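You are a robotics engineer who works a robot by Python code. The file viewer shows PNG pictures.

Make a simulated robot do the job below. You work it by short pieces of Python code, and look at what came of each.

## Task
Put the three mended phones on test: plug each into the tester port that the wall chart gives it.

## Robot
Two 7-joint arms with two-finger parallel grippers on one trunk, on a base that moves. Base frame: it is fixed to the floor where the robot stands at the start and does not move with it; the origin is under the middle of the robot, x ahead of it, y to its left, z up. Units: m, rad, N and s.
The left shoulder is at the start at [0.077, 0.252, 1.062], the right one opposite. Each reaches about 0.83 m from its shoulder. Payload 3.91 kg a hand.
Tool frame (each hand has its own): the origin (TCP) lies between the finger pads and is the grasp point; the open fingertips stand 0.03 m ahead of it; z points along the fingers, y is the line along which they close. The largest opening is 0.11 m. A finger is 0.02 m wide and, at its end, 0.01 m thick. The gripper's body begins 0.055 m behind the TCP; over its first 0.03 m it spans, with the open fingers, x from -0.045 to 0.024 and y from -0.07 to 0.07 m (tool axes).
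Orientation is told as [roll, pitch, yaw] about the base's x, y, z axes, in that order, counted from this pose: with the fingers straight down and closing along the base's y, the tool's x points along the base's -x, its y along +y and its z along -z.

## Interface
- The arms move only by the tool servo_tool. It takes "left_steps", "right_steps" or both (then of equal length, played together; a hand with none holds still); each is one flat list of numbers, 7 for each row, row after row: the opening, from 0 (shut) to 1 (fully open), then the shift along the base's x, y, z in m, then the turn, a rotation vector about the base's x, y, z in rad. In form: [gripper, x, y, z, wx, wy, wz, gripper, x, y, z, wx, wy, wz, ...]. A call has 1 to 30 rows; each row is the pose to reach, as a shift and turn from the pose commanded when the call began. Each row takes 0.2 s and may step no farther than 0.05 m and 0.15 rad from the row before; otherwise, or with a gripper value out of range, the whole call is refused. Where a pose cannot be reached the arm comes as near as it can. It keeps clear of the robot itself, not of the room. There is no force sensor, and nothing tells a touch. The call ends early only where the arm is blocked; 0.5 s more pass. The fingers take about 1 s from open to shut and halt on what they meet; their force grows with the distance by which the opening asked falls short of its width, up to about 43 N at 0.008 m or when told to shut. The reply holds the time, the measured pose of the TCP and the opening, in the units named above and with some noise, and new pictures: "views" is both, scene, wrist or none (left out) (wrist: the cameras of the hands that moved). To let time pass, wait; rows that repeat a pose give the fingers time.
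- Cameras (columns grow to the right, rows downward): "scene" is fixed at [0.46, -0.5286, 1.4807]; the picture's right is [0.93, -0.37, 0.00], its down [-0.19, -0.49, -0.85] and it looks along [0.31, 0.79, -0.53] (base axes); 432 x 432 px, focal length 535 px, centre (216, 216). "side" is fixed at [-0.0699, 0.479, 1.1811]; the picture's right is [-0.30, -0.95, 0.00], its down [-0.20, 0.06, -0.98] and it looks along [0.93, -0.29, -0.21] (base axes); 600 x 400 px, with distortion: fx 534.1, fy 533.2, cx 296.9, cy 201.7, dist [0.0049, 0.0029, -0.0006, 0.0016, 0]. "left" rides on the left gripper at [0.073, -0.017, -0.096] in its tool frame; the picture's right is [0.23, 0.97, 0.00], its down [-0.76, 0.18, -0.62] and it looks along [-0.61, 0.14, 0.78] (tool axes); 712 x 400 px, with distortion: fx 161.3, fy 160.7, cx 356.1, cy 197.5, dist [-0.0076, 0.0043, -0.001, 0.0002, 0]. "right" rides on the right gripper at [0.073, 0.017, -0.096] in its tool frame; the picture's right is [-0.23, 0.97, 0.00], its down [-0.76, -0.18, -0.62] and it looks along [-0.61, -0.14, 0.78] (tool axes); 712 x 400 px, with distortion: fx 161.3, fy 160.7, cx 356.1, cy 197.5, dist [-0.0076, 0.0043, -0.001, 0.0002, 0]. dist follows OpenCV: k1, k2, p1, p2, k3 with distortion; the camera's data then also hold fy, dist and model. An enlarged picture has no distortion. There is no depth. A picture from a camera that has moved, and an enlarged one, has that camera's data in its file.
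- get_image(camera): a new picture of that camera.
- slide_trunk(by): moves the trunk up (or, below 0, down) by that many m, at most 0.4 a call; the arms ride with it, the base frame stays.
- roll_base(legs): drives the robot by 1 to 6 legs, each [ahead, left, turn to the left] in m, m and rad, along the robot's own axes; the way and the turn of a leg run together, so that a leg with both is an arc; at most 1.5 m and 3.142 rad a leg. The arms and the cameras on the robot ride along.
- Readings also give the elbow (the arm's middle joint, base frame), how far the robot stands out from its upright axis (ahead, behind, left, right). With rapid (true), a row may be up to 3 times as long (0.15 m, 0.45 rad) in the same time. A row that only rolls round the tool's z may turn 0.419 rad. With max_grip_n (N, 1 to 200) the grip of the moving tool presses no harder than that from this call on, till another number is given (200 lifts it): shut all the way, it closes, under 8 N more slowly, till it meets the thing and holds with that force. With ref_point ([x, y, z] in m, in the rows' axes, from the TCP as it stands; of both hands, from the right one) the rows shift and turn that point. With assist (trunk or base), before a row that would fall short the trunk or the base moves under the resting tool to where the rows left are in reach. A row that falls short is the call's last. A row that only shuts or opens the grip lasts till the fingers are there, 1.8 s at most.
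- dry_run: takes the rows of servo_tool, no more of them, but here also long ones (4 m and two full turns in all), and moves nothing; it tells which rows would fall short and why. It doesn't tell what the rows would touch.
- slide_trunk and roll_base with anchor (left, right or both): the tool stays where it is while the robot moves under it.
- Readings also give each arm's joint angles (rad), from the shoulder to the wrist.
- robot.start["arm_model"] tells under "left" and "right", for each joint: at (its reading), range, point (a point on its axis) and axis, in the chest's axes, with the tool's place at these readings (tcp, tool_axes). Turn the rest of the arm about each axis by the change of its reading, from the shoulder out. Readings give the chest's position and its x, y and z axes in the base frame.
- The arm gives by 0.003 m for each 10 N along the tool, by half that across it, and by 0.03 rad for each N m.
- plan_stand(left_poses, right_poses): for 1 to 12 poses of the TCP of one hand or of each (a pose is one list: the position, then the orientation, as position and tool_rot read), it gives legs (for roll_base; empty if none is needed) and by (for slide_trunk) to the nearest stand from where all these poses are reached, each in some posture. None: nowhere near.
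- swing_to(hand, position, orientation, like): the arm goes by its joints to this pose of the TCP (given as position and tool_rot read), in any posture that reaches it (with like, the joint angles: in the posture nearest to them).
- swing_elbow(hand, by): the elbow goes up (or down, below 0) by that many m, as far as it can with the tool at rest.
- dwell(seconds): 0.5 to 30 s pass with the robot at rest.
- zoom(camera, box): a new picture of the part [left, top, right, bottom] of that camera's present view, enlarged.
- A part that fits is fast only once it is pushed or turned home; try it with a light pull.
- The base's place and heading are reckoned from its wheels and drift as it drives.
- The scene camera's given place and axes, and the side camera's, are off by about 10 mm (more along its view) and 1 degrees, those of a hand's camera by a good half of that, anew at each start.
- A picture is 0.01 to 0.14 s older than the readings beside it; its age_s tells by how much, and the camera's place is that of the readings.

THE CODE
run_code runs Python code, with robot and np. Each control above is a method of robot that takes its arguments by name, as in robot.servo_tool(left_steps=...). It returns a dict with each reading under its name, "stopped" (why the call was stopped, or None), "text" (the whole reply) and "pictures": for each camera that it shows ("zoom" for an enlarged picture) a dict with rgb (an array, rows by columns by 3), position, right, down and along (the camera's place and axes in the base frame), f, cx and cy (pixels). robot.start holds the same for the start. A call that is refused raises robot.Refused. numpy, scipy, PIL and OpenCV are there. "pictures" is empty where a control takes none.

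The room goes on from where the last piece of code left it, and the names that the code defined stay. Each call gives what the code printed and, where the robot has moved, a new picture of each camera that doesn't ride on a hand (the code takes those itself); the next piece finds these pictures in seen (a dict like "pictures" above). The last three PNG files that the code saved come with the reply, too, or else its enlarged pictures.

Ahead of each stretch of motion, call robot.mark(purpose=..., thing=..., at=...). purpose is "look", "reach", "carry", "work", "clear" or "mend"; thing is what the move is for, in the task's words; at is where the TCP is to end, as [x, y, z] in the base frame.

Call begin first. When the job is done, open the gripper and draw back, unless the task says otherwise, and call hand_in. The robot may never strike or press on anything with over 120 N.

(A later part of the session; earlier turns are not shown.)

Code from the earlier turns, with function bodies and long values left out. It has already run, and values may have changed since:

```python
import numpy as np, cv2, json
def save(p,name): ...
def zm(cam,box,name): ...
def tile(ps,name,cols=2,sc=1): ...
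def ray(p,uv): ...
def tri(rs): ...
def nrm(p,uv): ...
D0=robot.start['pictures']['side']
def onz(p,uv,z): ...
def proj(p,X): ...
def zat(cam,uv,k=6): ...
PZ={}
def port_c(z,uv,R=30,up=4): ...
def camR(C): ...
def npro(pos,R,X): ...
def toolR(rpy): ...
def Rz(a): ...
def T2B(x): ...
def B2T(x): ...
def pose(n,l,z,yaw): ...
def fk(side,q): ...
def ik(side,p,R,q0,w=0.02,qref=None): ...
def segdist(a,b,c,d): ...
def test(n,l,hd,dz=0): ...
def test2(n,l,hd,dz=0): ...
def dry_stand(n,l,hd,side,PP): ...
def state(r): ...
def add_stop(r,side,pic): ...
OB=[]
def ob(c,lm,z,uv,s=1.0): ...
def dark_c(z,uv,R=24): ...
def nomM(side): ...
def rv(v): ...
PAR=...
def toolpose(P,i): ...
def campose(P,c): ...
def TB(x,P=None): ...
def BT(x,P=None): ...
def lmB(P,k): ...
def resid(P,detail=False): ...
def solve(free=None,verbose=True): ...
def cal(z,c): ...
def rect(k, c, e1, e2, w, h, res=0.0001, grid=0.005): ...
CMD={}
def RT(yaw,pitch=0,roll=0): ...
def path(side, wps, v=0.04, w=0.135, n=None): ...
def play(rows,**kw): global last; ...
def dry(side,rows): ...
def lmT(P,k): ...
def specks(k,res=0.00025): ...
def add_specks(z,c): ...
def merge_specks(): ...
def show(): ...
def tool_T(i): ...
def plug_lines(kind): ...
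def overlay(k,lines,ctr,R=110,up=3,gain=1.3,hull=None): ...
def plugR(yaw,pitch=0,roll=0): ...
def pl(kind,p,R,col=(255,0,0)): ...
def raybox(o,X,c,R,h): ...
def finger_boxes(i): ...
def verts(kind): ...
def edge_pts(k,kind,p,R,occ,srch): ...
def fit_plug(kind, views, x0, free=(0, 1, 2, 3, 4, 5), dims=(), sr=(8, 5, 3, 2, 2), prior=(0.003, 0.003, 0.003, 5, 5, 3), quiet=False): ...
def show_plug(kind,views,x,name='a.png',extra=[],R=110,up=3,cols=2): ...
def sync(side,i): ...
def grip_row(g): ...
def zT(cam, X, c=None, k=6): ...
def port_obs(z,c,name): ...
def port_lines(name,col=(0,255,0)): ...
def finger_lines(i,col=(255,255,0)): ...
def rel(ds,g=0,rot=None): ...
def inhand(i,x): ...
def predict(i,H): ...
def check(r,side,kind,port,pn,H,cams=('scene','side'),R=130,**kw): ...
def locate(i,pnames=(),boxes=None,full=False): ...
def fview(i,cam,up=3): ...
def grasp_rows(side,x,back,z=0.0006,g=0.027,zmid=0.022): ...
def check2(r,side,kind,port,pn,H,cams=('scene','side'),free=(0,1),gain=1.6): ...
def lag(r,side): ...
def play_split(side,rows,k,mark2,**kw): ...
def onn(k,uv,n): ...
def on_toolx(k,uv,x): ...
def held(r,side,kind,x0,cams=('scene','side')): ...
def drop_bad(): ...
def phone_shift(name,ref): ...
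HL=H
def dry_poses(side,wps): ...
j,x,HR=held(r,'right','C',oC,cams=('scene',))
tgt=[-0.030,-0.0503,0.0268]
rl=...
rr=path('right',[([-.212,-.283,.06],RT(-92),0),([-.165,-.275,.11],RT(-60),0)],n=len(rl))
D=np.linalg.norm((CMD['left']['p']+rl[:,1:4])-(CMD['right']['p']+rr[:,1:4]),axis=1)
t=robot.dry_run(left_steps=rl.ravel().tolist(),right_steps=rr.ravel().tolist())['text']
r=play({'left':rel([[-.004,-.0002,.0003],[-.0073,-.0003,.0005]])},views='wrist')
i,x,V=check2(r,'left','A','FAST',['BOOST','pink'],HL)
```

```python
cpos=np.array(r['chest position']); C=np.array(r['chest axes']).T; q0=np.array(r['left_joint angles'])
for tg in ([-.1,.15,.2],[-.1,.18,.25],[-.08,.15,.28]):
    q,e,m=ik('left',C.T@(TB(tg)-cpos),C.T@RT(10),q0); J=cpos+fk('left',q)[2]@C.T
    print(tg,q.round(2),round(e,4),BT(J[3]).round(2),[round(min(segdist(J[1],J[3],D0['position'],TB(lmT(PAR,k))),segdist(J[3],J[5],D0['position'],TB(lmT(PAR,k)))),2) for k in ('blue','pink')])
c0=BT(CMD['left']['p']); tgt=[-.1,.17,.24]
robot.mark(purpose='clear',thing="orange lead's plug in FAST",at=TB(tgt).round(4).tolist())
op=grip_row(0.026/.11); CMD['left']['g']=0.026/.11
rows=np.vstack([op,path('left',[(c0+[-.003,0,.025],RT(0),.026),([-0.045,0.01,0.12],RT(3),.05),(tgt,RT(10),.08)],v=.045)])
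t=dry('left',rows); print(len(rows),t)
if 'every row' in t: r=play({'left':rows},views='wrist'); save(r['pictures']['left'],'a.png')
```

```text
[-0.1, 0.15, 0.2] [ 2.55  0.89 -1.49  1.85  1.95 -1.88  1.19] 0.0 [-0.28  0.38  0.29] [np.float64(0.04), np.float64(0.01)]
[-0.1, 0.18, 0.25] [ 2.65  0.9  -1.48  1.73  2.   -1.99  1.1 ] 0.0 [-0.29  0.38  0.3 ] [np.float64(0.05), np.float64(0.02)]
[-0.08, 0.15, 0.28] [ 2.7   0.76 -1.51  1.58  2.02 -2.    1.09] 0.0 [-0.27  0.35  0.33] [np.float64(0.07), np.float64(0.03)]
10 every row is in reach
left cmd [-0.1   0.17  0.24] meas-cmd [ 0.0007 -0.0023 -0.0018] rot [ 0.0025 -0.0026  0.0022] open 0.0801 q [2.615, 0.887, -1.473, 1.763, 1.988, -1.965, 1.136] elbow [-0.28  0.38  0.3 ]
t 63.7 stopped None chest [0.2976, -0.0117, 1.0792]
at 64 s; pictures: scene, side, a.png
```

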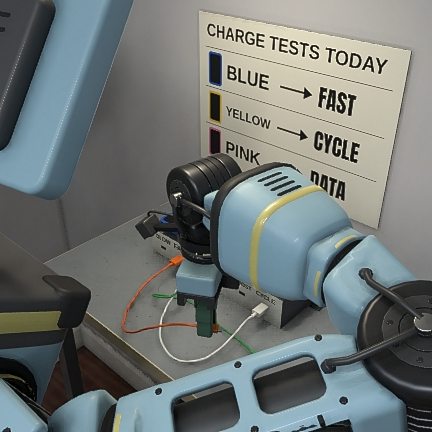

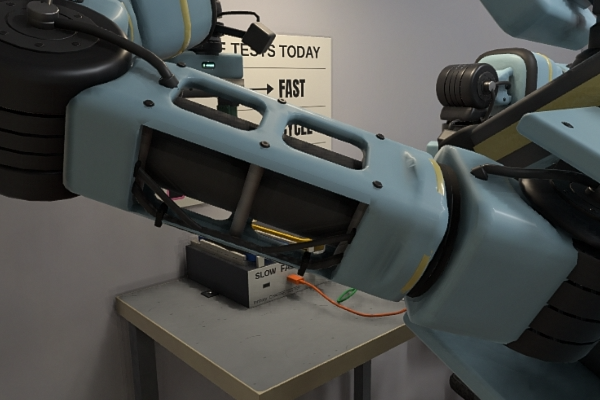

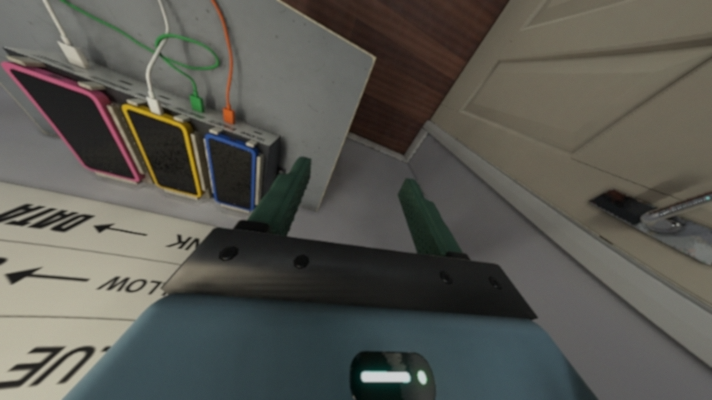

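```python
sL=add_stop(r,'left',r['pictures']['left']); locate(sL,['SLOW','DRAIN','BOOST','blue','pink'],boxes=[[0,0,178,100],[140,0,318,100],[200,40,378,140],[200,120,378,220]])
tgt=[-0.0228,-0.020,0.0735]
rows=path('right',[([-0.155,-0.16,0.135],RT(-32),0),([-0.11,-0.04,0.11],RT(-6),0),([-0.055,-0.021,0.08],RT(0),0),(tgt,RT(0),0)],v=0.035,w=0.12)
t=dry('right',rows); print(len(rows),t)
if 'every row' in t:
    robot.mark(purpose='carry',thing="orange lead's plug to the blue phone",at=TB(tgt).round(4).tolist())
    r=play({'right':rows},views='wrist')
    j,x,V=check2(r,'right','C','blue',['SLOW','DRAIN','BOOST','pink'],HR)
    gl=robot.get_image(camera='left')['pictures']['left']
    tile([zm('left',[60,0,330,152],'w1'),r['pictures']['right']],'b.png',cols=1,sc=1.4)
```

```text
SLOW [ 0.  -0.5  1. ] 13.5 5.5 True
   DRAIN [ 0.  -0.   0.8] 13.2 5.4 True
   BOOST [0.  0.  0.7] 13.5 5.8 True
   blue [ 0.  -0.2  0.5] 9.0 3.6 True
   pink [ 0.  -0.1  0.4] 9.9 3.7 True
rms 0.34 bad [(2, 'BR', array([ 1.4, -3.3])), (2, 'BL', array([-1.1, -3. ]))]
specks 30 matched 28 tool [-0.0993  0.1687  0.2388] ypr [10.16  0.01  0.14] cmd [-0.1   0.17  0.24]
13 every row is in reach
right cmd [-0.0228 -0.02    0.0735] meas-cmd [ 0.0011 -0.0009 -0.0018] rot [ 0.008  -0.001  -0.0032] open 0.011 q [2.314, -0.087, -1.611, 1.129, -1.377, 1.592, -1.908] elbow [-0.15 -0.3   0.25]
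t 66.7 stopped None chest [0.2989, -0.011, 1.0782]
   SLOW [0.  1.4 0.7] 8.4 6.0 False
   DRAIN [ 0.  -0.5  0.4] 13.4 5.9 True
   BOOST [ 0.  -0.5  0.2] 13.6 6.1 True
   pink [ 0.  -0.5  0. ] 9.8 3.7 True
rms 0.34 bad [(2, 'BR', array([ 1.4, -3.3])), (2, 'BL', array([-1.1, -3. ]))]
specks 24 matched 24 tool [-0.0221 -0.0199  0.0719] ypr [-0.14  0.01  0.44] cmd [-0.0228 -0.02    0.0735]
C pos [-0.017  -0.0198  0.0452] ypr [-0.1 -0.1  0.5] pts [35] med 0.15 {}
tip-port mm [-5.   0.2 -1.6] face-port [-12.    0.2  -1.6] in hand [-5.  -0.  26.6]
at 67 s; pictures: scene, side, a.png, b.png
```

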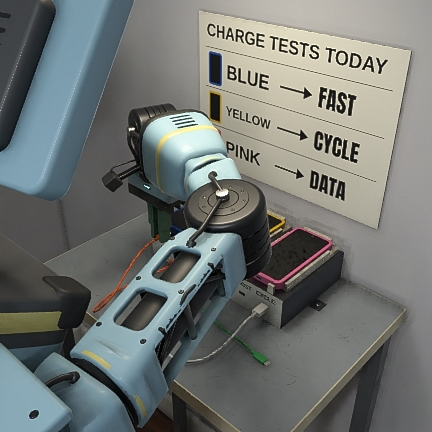

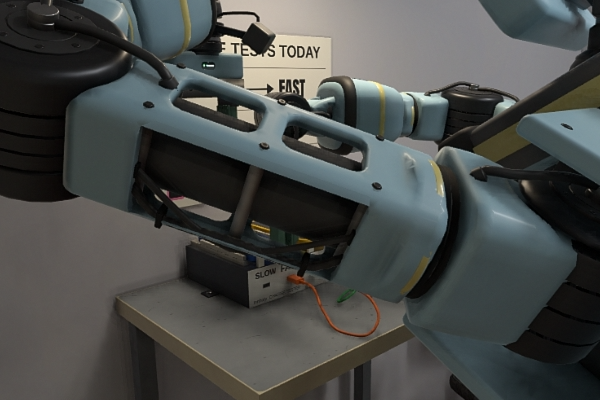

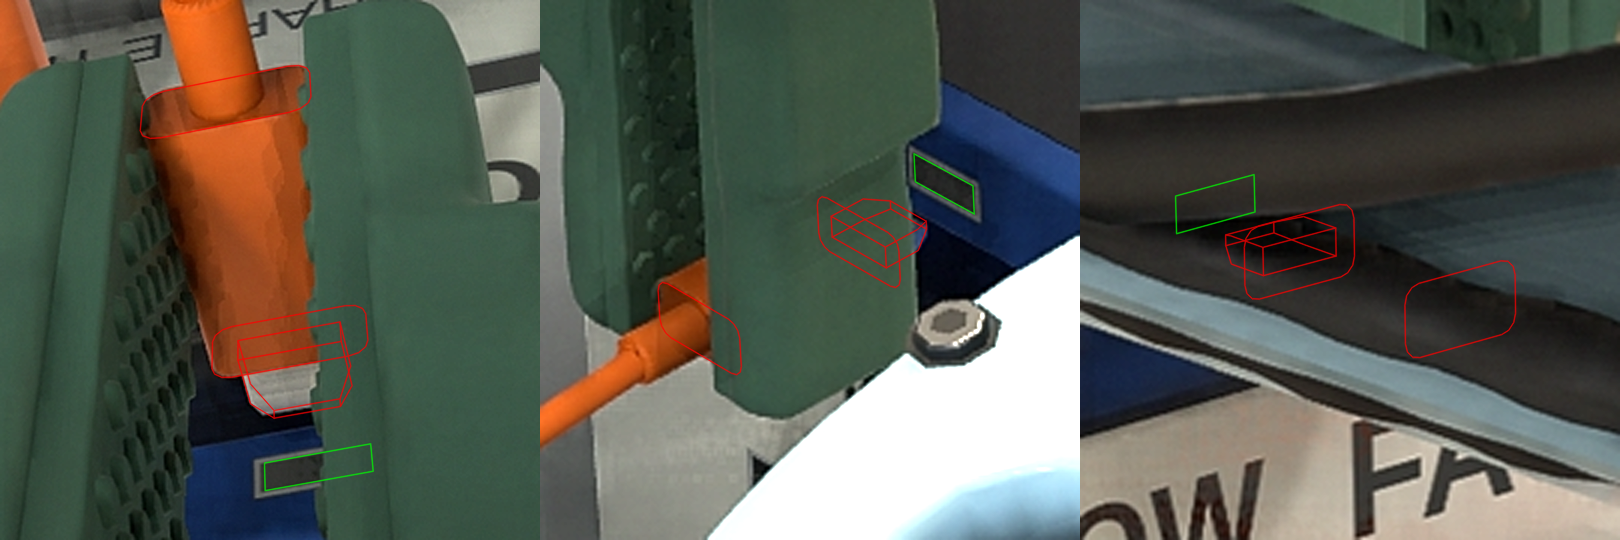

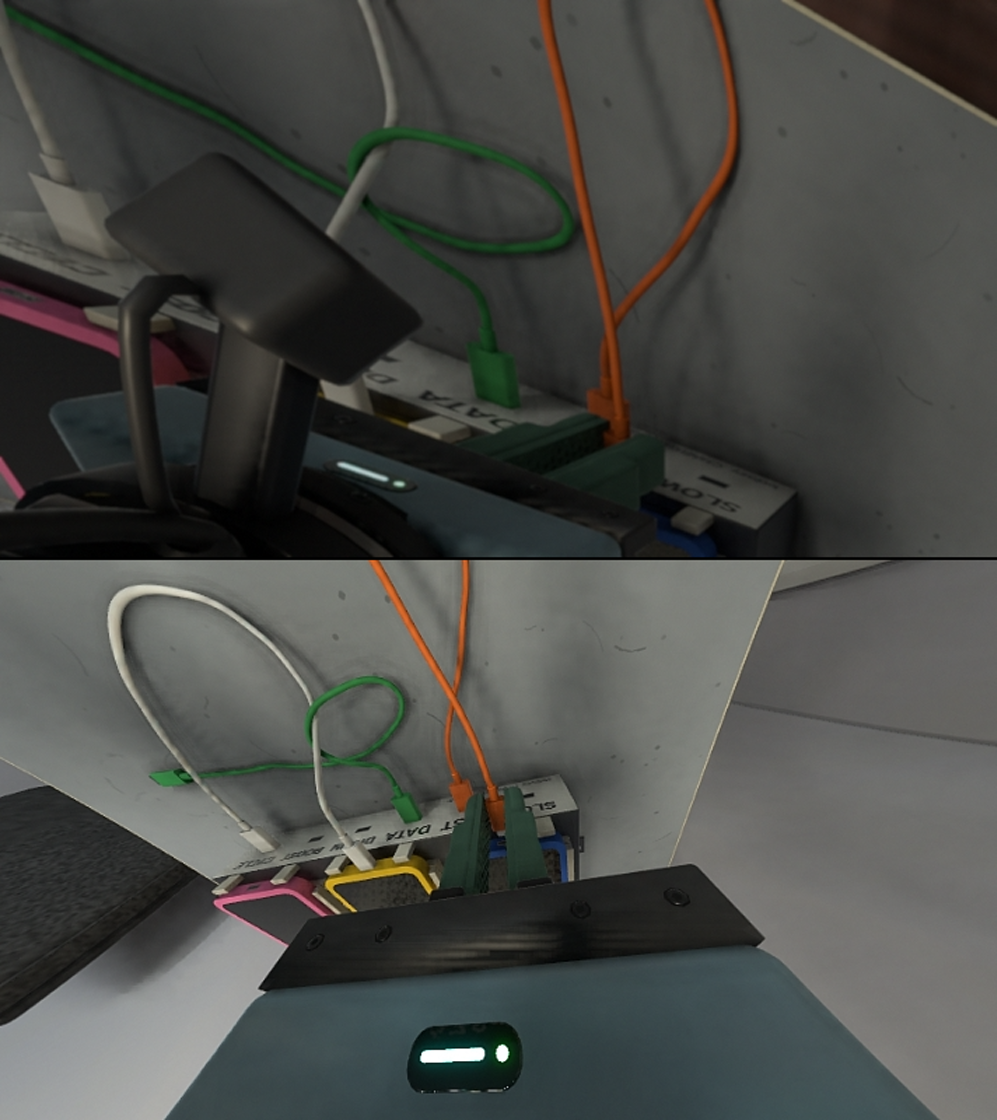

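```python
robot.mark(purpose='work',thing="orange lead's plug into the blue phone",at=TB([-0.0092,-0.020,0.0735]).round(4).tolist())
r=play({'right':rel([[.0015,-.0002,.0016],[.004,-.0002,.0016],[.0065,-.0002,.0016],[.009,-.0002,.0016]])},views='wrist')
j,x,V=check2(r,'right','C','blue',['DRAIN','BOOST','pink'],HR,cams=('scene',))
if x[0]+.018-.006>0.0015:
    r=play({'right':rel([[.003,0,-.0001],[.006,0,-.0003],[.0085,0,-.0004],[.0103,0,-.0005]])},views='wrist')
    j,x,V=check2(r,'right','C','blue',['DRAIN','BOOST','pink'],HR,cams=('scene',))
tile(phone_shift('blue',PZ['scene','blue']),'b.png',sc=1.5)
```

```text
right cmd [-0.0138 -0.0202  0.0751] meas-cmd [-0.0012  0.0002  0.0004] rot [ 0.007   0.002  -0.0022] open 0.011 q [2.314, -0.101, -1.609, 1.079, -1.374, 1.602, -1.941] elbow [-0.15 -0.3   0.25]
t 67.8 stopped None chest [0.2986, -0.0112, 1.0782]
   DRAIN [0.  0.  0.9] 13.5 6.0 True
   BOOST [0.  0.1 1. ] 13.6 6.1 True
   pink [0.  0.1 0.9] 9.7 3.7 True
rms 0.34 bad [(2, 'BR', array([ 1.4, -3.3])), (2, 'BL', array([-1.1, -3. ]))]
specks 24 matched 24 tool [-0.0149 -0.0201  0.0746] ypr [-0.15  0.17  0.44] cmd [-0.0138 -0.0202  0.0751]
C pos [-0.0099 -0.02    0.048 ] ypr [-0.2  0.1  0.5] pts [27] med 0.1 {}
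tip-port mm [ 2.1 -0.   1.1] face-port [-4.9  0.   1.1] in hand [-5.  -0.  26.6]
right cmd [-0.0035 -0.0202  0.0746] meas-cmd [-0.0065 -0.0002 -0.0015] rot [0.001  0.02   0.0048] open 0.011 q [2.307, -0.129, -1.609, 1.007, -1.367, 1.621, -1.991] elbow [-0.16 -0.29  0.24]
t 68.9 stopped None chest [0.2968, -0.0126, 1.0778]
rms 0.33 bad [(2, 'BR', array([ 1.4, -3.3])), (2, 'BL', array([-1.1, -3. ]))]
specks 23 matched 22 tool [-0.0084 -0.0194  0.074 ] ypr [0.22 1.17 0.06] cmd [-0.0035 -0.0202  0.0746]
C pos [-0.004  -0.0194  0.0472] ypr [0.2 1.  0.1] pts [7] med 0.03 {}
tip-port mm [8.1 0.7 0. ] face-port [1.1 0.6 0.1] in hand [-5.  -0.  26.6]
at 69 s; pictures: scene, side, a.png, b.png
```

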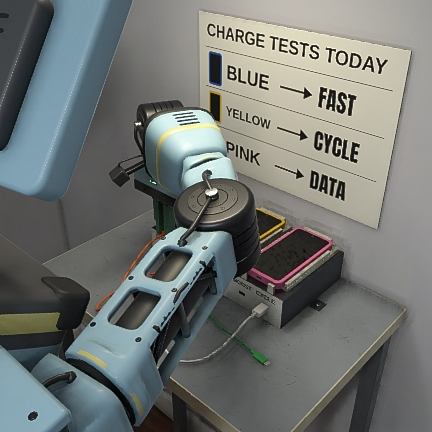

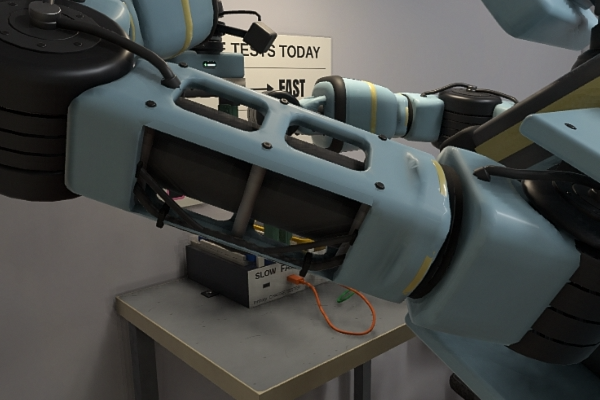

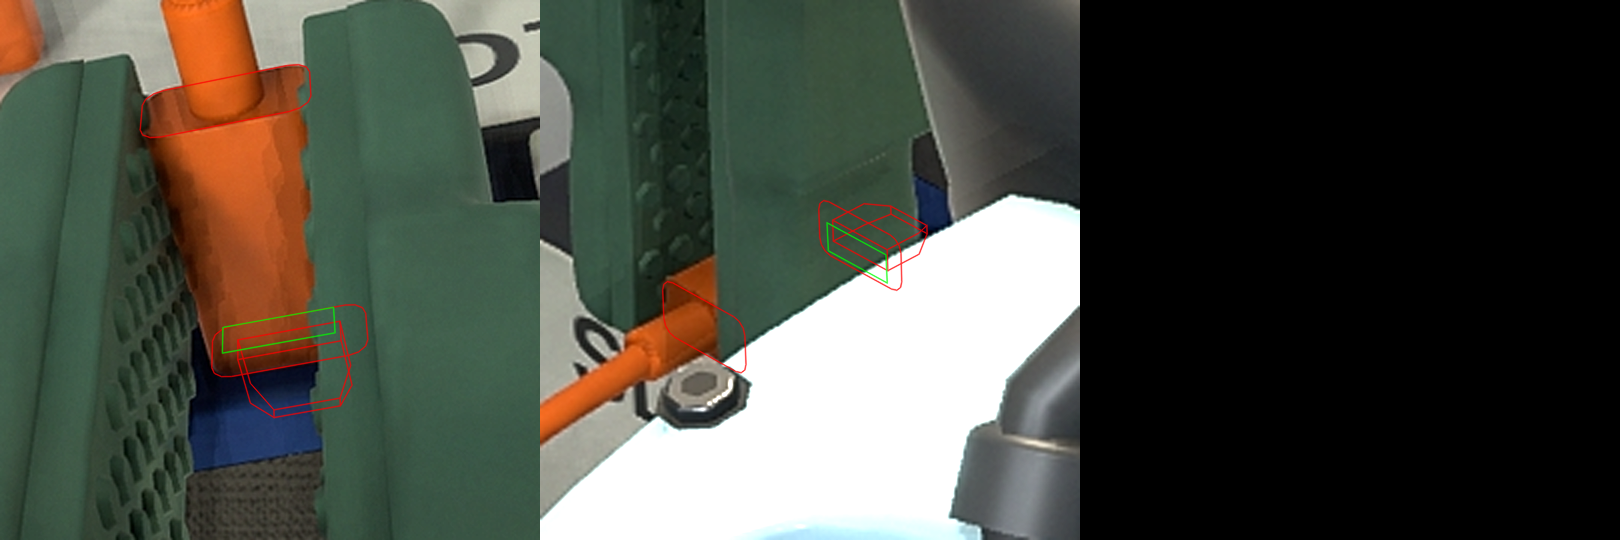

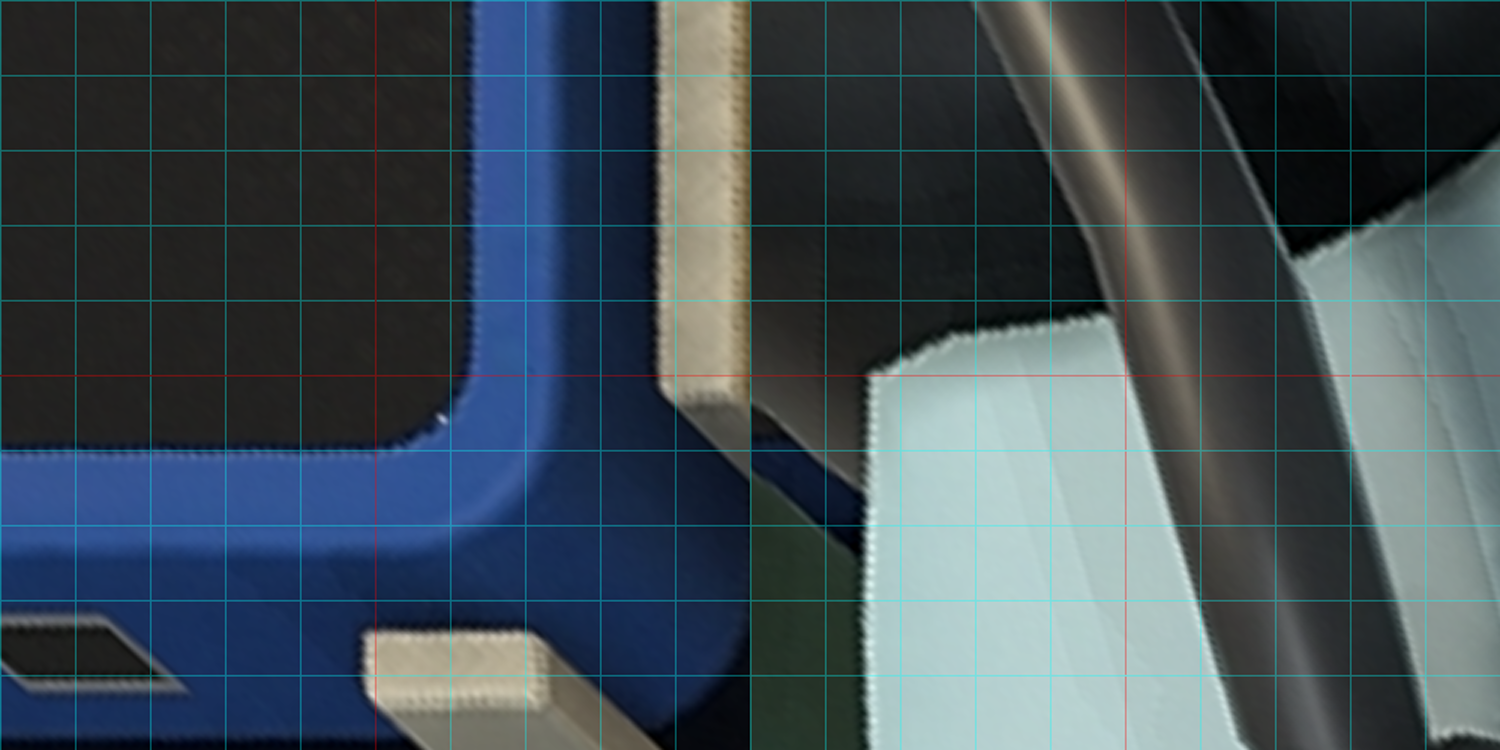

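```python
before=robot.zoom(camera='right',box=[298,150,417,217])['pictures']['zoom']
robot.mark(purpose='work',thing="light pull on the plug in the blue phone",at=TB([-0.010,-0.020,0.0735]).round(4).tolist())
r=play({'right':rel([[-.0045,0,0],[-.0085,0,0]])},views='wrist')
j,x,V=check2(r,'right','C','blue',['DRAIN','BOOST','pink'],HR,cams=('scene',))
after=robot.zoom(camera='right',box=[298,150,417,217])['pictures']['zoom']
tile([{'rgb':np.clip(p['rgb'][140:340,230:430]*1.6,0,255).astype(np.uint8)} for p in (before,after)],'b.png',sc=3.5)
```

```text
right cmd [-0.012  -0.0202  0.0746] meas-cmd [ 0.0024  0.001  -0.    ] rot [0.006  0.     0.0018] open 0.011 q [2.314, -0.11, -1.609, 1.058, -1.381, 1.606, -1.958] elbow [-0.15 -0.3   0.25]
t 69.6 stopped None chest [0.2986, -0.0127, 1.0779]
   DRAIN [0.  1.6 1.3] 13.4 5.9 True
   BOOST [0.  2.  1.3] 13.5 6.0 True
   pink [0.  2.  0.9] 9.6 3.7 True
rms 0.33 bad [(2, 'BR', array([ 1.4, -3.3])), (2, 'BL', array([-1.1, -3. ]))]
specks 22 matched 22 tool [-0.01   -0.0198  0.0741] ypr [0.07 0.02 0.25] cmd [-0.012  -0.0202  0.0746]
C pos [-0.005  -0.0197  0.0474] ypr [ 0.1 -0.1  0.3] pts [23] med 0.07 {}
tip-port mm [7.  0.3 0.6] face-port [0.  0.3 0.6] in hand [-5.  -0.  26.6]
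at 70 s; pictures: scene, side, a.png, b.png
```

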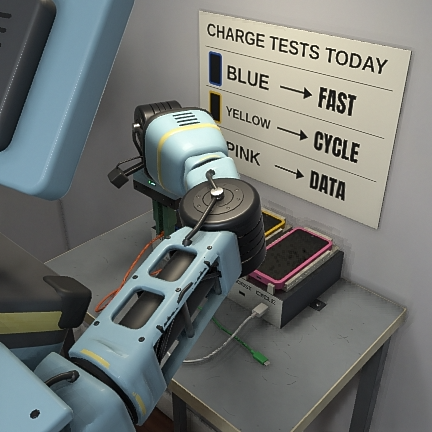

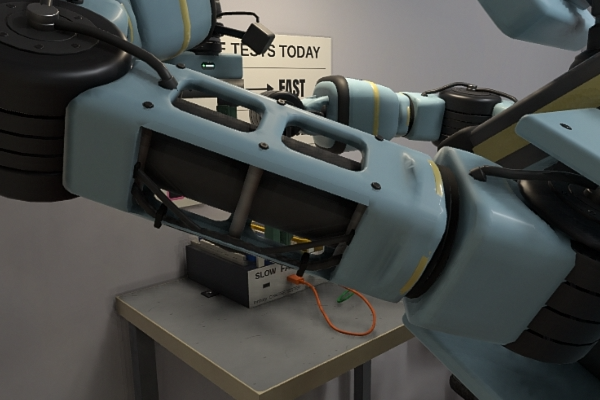

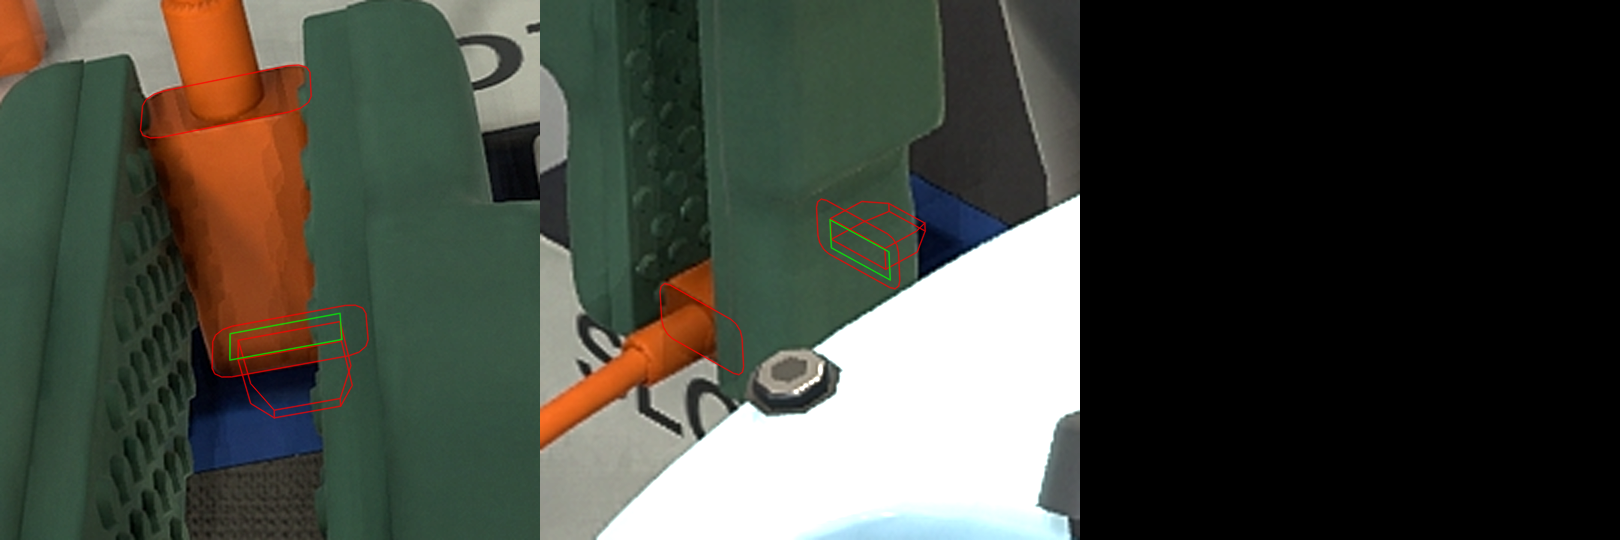

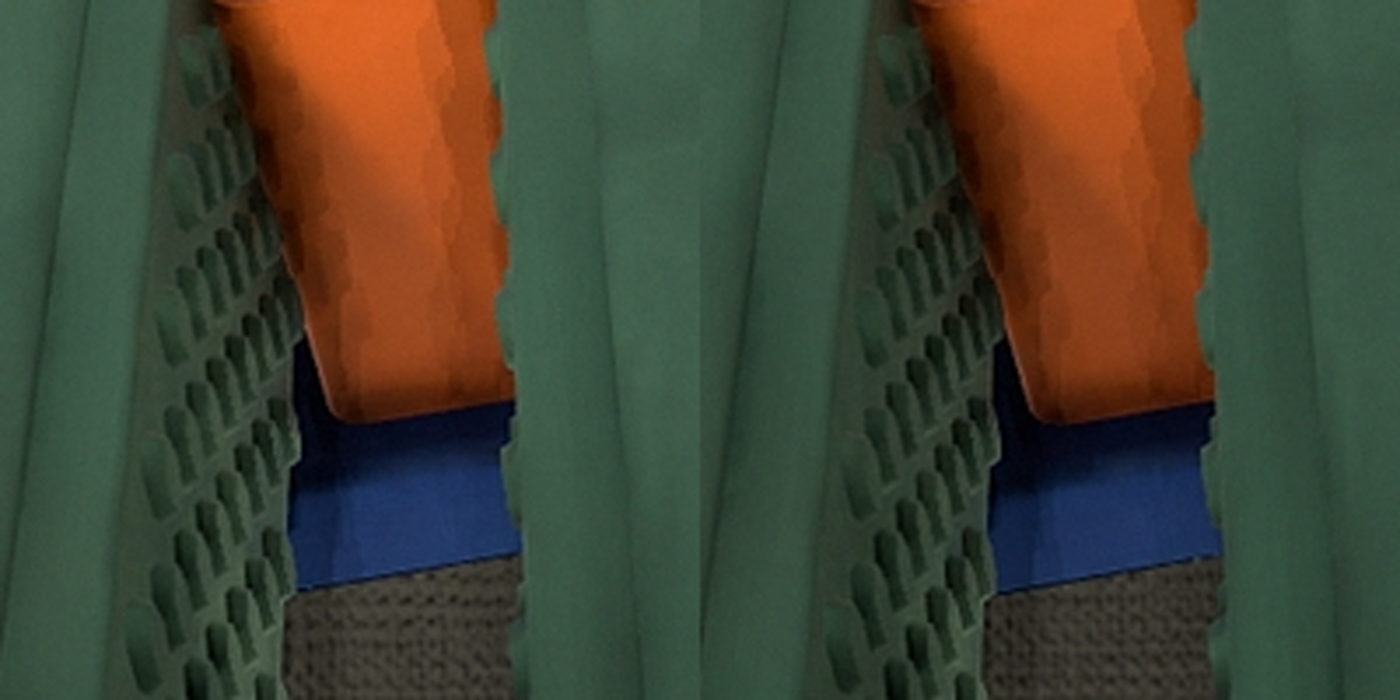

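```python
kg=cal(zT('scene',[-.072,-.302,-.027]),'scene')
gC=fit_plug('C',[(kg,[])],[-.0725,-.303,-.0265,-96,0,0],free=(0,1,3),sr=(10,6,4,3,2),prior=(.01,.01,.003,15,5,3))
ov=overlay(kg,pl('C',gC[:3],plugR(*gC[3:])),gC[:3],R=130,up=2)
c0=BT(CMD['right']['p']); d=plugR(gC[3])[:,0]; tgt=np.r_[(gC[:3]-.005*d)[:2],0.025]
robot.mark(purpose='clear',thing="orange lead's plug in the blue phone",at=TB(c0+[-.003,0,.02]).round(4).tolist())
op=grip_row(0.021/.11); r=play({'right':op})
rows=path('right',[(c0+[-.003,0,.022],RT(0),.021),([-0.04,-0.10,0.125],RT(-28),.026),([-0.07,-0.27,0.09],RT(gC[3]+14),.028),(tgt,RT(gC[3]),.028)],v=.042,w=.135)
t=dry('right',rows); print(len(rows),t)
if 'every row' in t:
    robot.mark(purpose='reach',thing="green lead's phone plug",at=TB(tgt).round(4).tolist())
    r=play({'right':rows},views='wrist')
    j=add_stop(r,'right',r['pictures']['right']); locate(j,[],boxes=[[180,0,358,100],[356,0,534,100],[150,90,328,190],[384,90,562,190]])
    fb=finger_boxes(j)
    V2=[(cal(zT('right',gC[:3],j),j),fb),(cal(zT('scene',gC[:3]),'scene'),fb)]
    gC=fit_plug('C',V2[:1],gC,free=(0,1,3),sr=(6,4,3,2))
    tile([ov]+[overlay(k,pl('C',gC[:3],plugR(*gC[3:]))+finger_lines(j),gC[:3],R=130,up=2) for k,_ in V2],'a.png',cols=3)
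    tile([zm('scene',[110,215,300,375],'w1'),r['pictures']['right']],'b.png',cols=2,sc=1.5)
```

```text
C pos [-0.0743 -0.3027 -0.0265] ypr [-95.4   0.    0. ] pts [76] med 0.2 {}
right cmd [-0.012  -0.0202  0.0746] meas-cmd [ 0.0009 -0.0009 -0.0009] rot [0.006  0.     0.0018] open 0.0213 q [2.314, -0.112, -1.609, 1.056, -1.379, 1.606, -1.958] elbow [-0.15 -0.29  0.25]
t 70.2 stopped None chest [0.2981, -0.0129, 1.0779]
15 every row is in reach
right cmd [-0.0738 -0.2977  0.025 ] meas-cmd [ 0.0002  0.0008 -0.0014] rot [-0.0016 -0.0059 -0.0014] open 0.028 q [2.414, 0.756, -1.831, 1.962, -1.41, 1.435, -0.29] elbow [-0.22 -0.57  0.25]
t 73.7 stopped None chest [0.298, -0.0107, 1.0756]
rms 0.33 bad [(2, 'BR', array([ 1.4, -3.3])), (2, 'BL', array([-1.1, -3. ]))]
specks 9 matched 8 tool [-0.0737 -0.2972  0.0242] ypr [-95.48  -0.03   0.35] cmd [-0.0738 -0.2977  0.025 ]
C pos [-0.0742 -0.3026 -0.0265] ypr [-95.6   0.    0. ] pts [135] med 0.17 {}
at 74 s; pictures: scene, side, a.png
```

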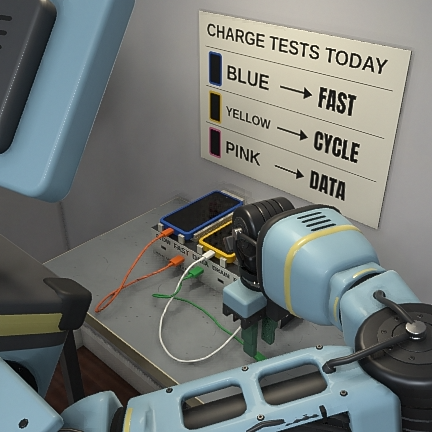

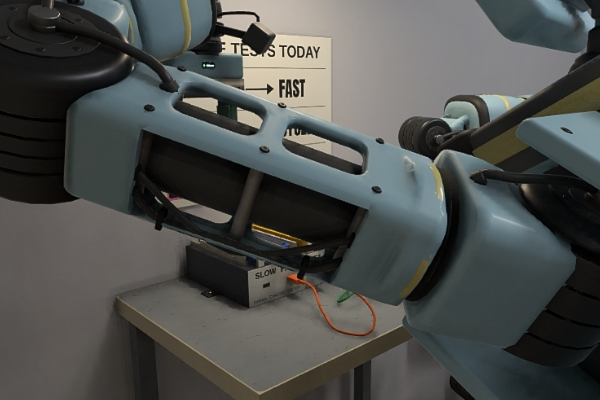

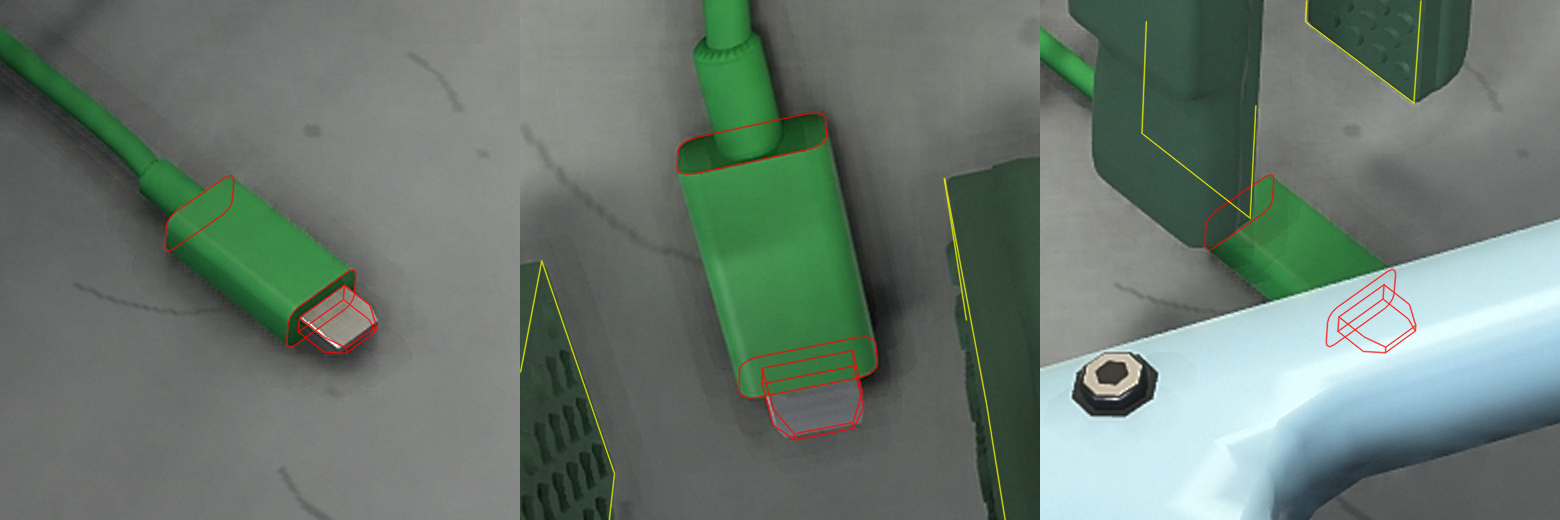

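```python
sync('right',j)
rows,t=grasp_rows('right',gC,.005,z=0.0004,zmid=0.011,g=0.023); print(len(rows),dry('right',rows))
robot.mark(purpose='reach',thing="green lead's phone plug",at=TB(t).round(4).tolist())
r=play({'right':rows},views='wrist')
j,x,HR=held(r,'right','C',gC,cams=('scene',))
```

```text
4 every row is in reach
right cmd [-0.0737 -0.2976  0.0004] meas-cmd [ 0.0014 -0.0023  0.0007] rot [-0.0001 -0.001   0.0007] open 0.0112 q [2.367, 0.757, -1.848, 1.962, -1.454, 1.401, -0.288] elbow [-0.21 -0.57  0.24]
t 75.2 stopped None chest [0.2981, -0.0108, 1.0756]
rms 0.33 bad [(2, 'BR', array([ 1.4, -3.3])), (2, 'BL', array([-1.1, -3. ]))]
specks 6 matched 6 tool [-0.0735 -0.2985  0.0004] ypr [-95.51   0.09   0.08] cmd [-0.0737 -0.2976  0.0004]
C pos [-0.074  -0.3031 -0.0265] ypr [-95.5   0.    0. ] pts [36] med 0.23 {}
in hand [-4.6 -0.2 26.9]
at 75 s; pictures: scene, side, a.png
```

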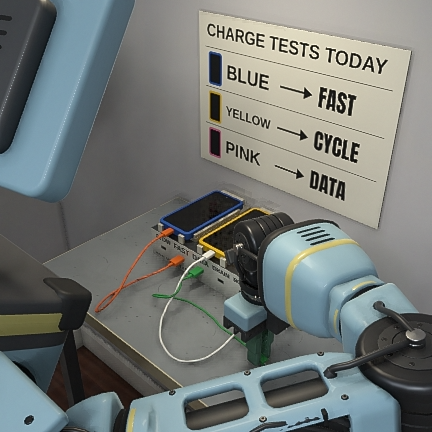

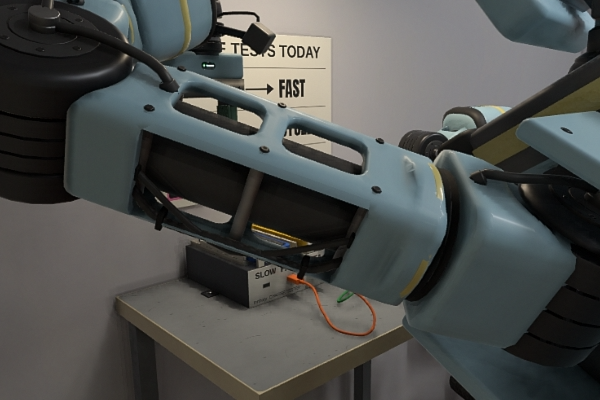

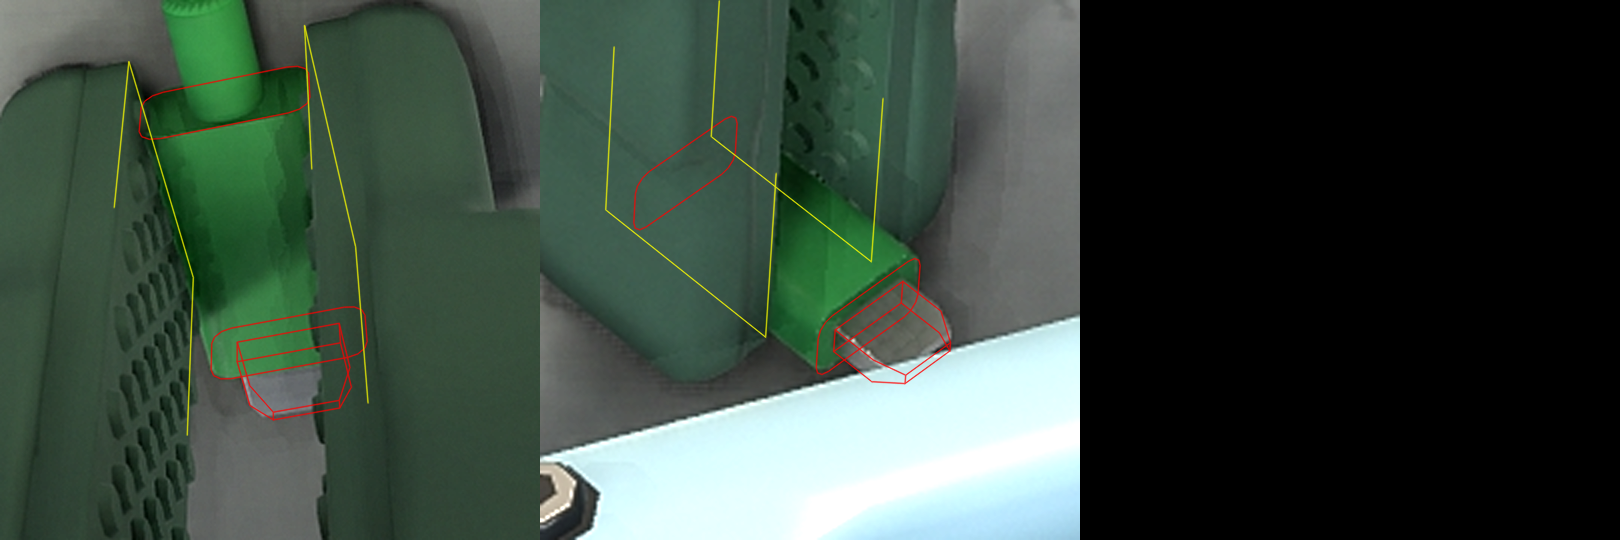

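```python
sync('right',j)
tgt=[-0.0222,-0.2302,0.0738]
rows=path('right',[([-0.078,-0.296,0.03],RT(-88),0),([-0.078,-0.268,0.066],RT(-48),0),([-0.053,-0.237,0.075],RT(-9),0),(tgt,RT(0),0)],v=0.025,w=0.12)
t=dry('right',rows); print(len(rows),t)
if 'every row' in t:
    robot.mark(purpose='carry',thing="green lead's plug to the pink phone",at=TB(tgt).round(4).tolist())
    r=play({'right':rows},views='wrist')
    j,x,V=check2(r,'right','C','pink',['SLOW','DRAIN','BOOST'],HR,cams=('scene',))
    tile([zm('scene',[130,235,290,375],'w1'),r['pictures']['right']],'b.png',cols=2,sc=1.4)
```

```text
16 every row is in reach
right cmd [-0.0222 -0.2302  0.0738] meas-cmd [ 0.0005  0.0011 -0.0006] rot [-0.004   0.002  -0.0032] open 0.0112 q [2.381, 0.504, -1.681, 1.642, -1.353, 1.573, -1.997] elbow [-0.18 -0.5   0.25]
t 78.8 stopped None chest [0.2981, -0.0109, 1.0759]
   SLOW [ 0.   1.2 -0.5] 13.5 6.0 True
   DRAIN [ 0.   0.5 -0.6] 13.4 5.8 True
   BOOST [ 0.   0.2 -0.8] 13.5 5.9 True
rms 0.32 bad [(2, 'BR', array([ 1.4, -3.3])), (2, 'BL', array([-1.1, -3. ]))]
specks 18 matched 17 tool [-0.0213 -0.2291  0.0732] ypr [-0.18  0.12 -0.31] cmd [-0.0222 -0.2302  0.0738]
C pos [-0.0167 -0.2295  0.0463] ypr [-0.2  0.  -0.4] pts [36] med 0.08 {}
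tip-port mm [-4.7  0.8 -0.6] face-port [-11.7   0.8  -0.6] in hand [-4.6 -0.1 26.9]
at 79 s; pictures: scene, side, a.png, b.png
```

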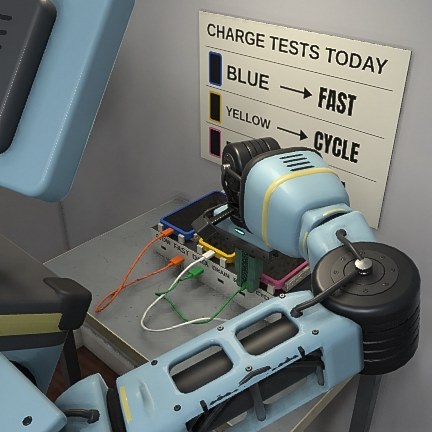

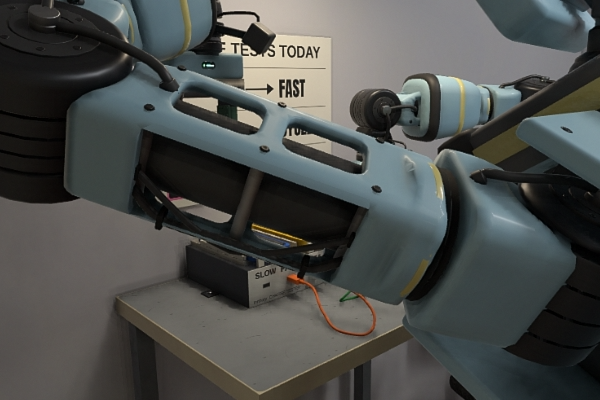

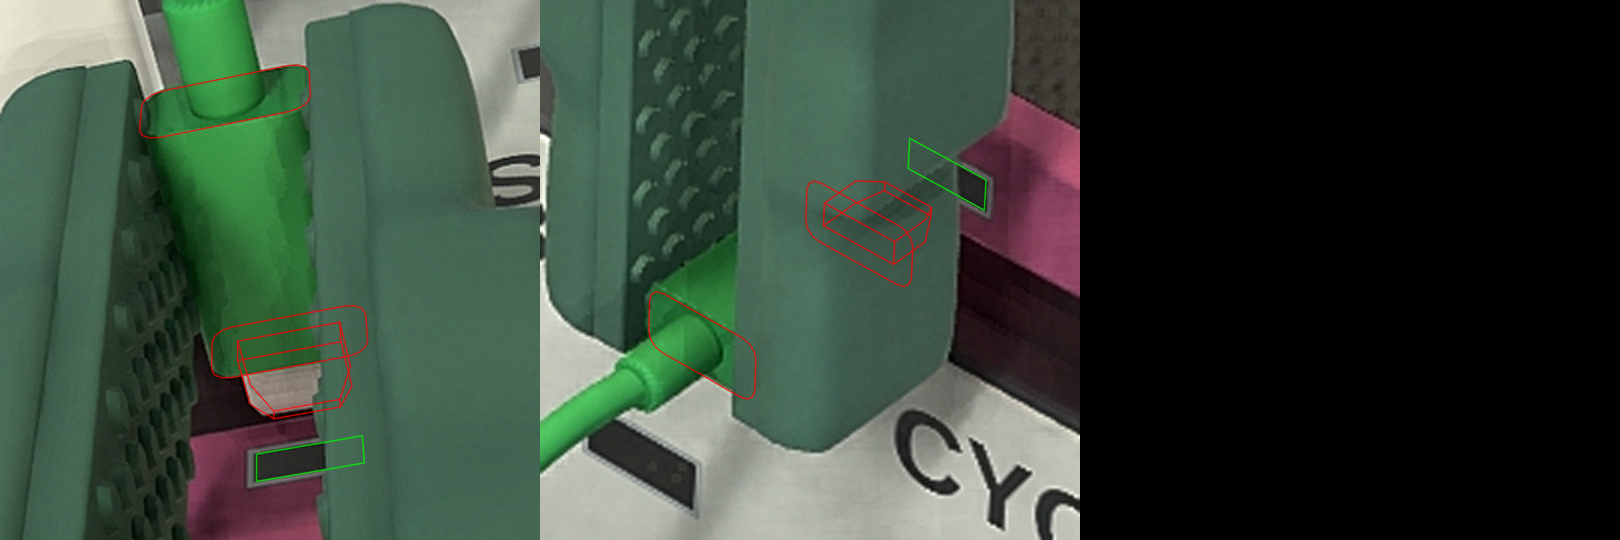

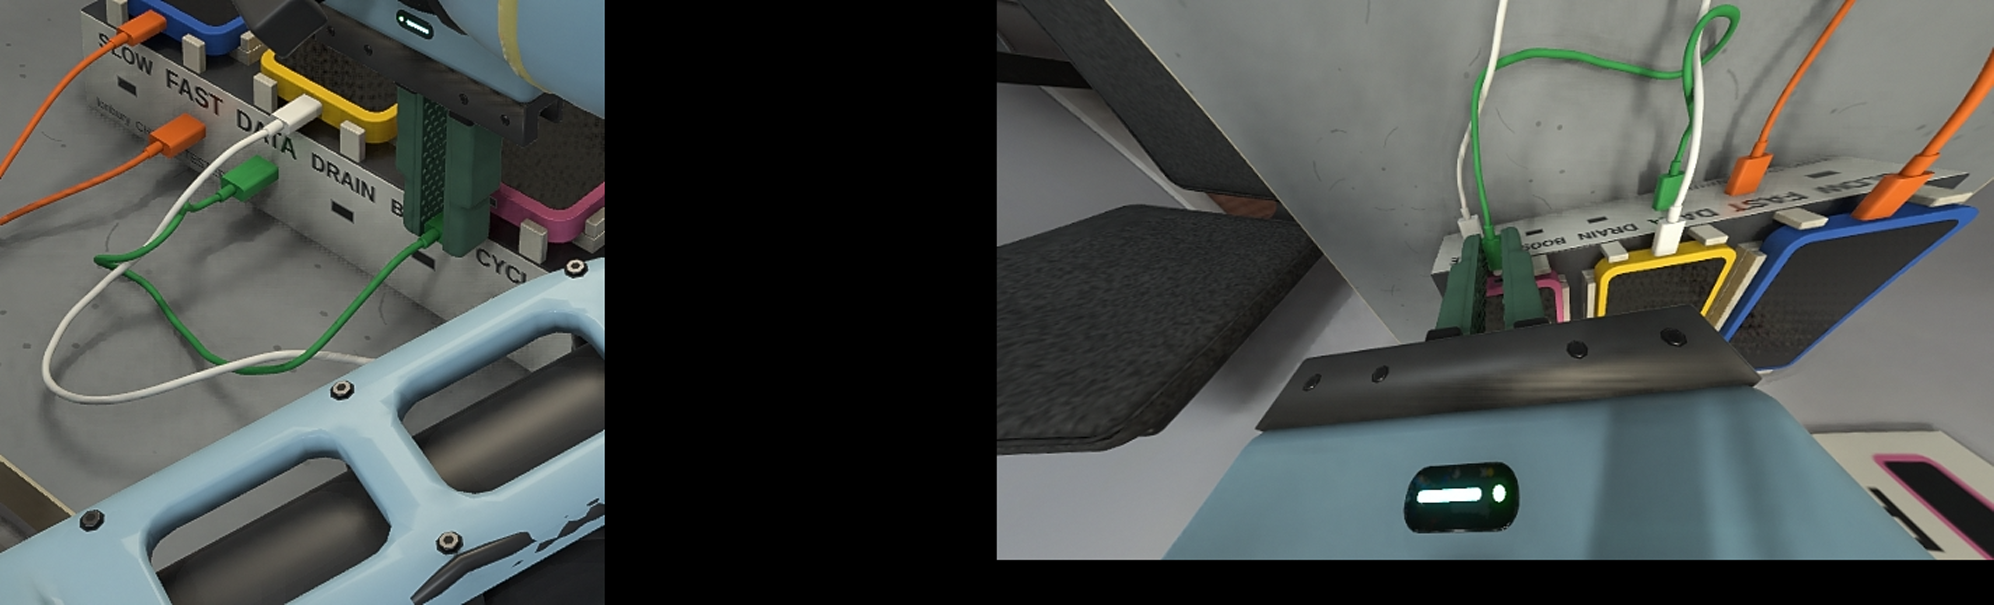

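```python
robot.mark(purpose='work',thing="green lead's plug into the pink phone",at=TB([-0.0088,-0.2303,0.0738]).round(4).tolist())
r=play({'right':rel([[.0015,-.0007,.0005],[.004,-.0007,.0005],[.0065,-.0007,.0005],[.0088,-.0007,.0005]])},views='wrist')
j,x,V=check2(r,'right','C','pink',['SLOW','DRAIN'],HR,cams=('scene',))
if x[0]+.018-.006>0.0015:
    r=play({'right':rel([[.003,0,-.0001],[.006,0,-.0003],[.0085,0,-.0004],[.0104,0,-.0005]])},views='wrist')
    j,x,V=check2(r,'right','C','pink',['SLOW','DRAIN'],HR,cams=('scene',))
tile(phone_shift('pink',PZ['scene','pink']),'b.png',sc=1.5)
```

```text
right cmd [-0.0134 -0.2309  0.0743] meas-cmd [-0.      0.     -0.0018] rot [-0.005   0.006  -0.0032] open 0.0112 q [2.375, 0.496, -1.679, 1.609, -1.353, 1.58, -2.021] elbow [-0.17 -0.49  0.26]
t 80.1 stopped None chest [0.2978, -0.011, 1.076]
   SLOW [ 0.  -2.6  0.5] 13.3 5.9 True
   DRAIN [ 0.  -1.   0.4] 13.1 5.7 True
rms 0.32 bad [(2, 'BR', array([ 1.4, -3.3])), (2, 'BL', array([-1.1, -3. ]))]
specks 18 matched 18 tool [-0.0142 -0.2305  0.0737] ypr [-0.19  0.36 -0.3 ] cmd [-0.0134 -0.2309  0.0743]
C pos [-0.0098 -0.2307  0.0468] ypr [-0.2  0.3 -0.4] pts [29] med 0.05 {}
tip-port mm [ 2.2 -0.5 -0.2] face-port [-4.8 -0.5 -0.1] in hand [-4.6 -0.1 26.9]
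right cmd [-0.003  -0.2309  0.0738] meas-cmd [-0.0049  0.0017 -0.0001] rot [-0.006   0.018  -0.0002] open 0.0112 q [2.368, 0.478, -1.679, 1.564, -1.347, 1.59, -2.049] elbow [-0.17 -0.49  0.25]
t 81.1 stopped None chest [0.2969, -0.0127, 1.0749]
   SLOW [ 0.   1.  -0.4] 13.6 6.0 True
   DRAIN [ 0.   0.8 -0.5] 13.4 5.9 True
rms 0.32 bad [(2, 'BR', array([ 1.4, -3.3])), (2, 'BL', array([-1.1, -3. ]))]
specks 23 matched 21 tool [-0.008  -0.2299  0.0741] ypr [-0.05  0.99 -0.4 ] cmd [-0.003  -0.2309  0.0738]
C pos [-0.0039 -0.2302  0.0471] ypr [-0.   0.9 -0.5] pts [8] med 0.04 {}
tip-port mm [ 8.2  0.  -0. ] face-port [1.2 0.  0.1] in hand [-4.6 -0.1 26.9]
at 81 s; pictures: scene, side, a.png, b.png
```

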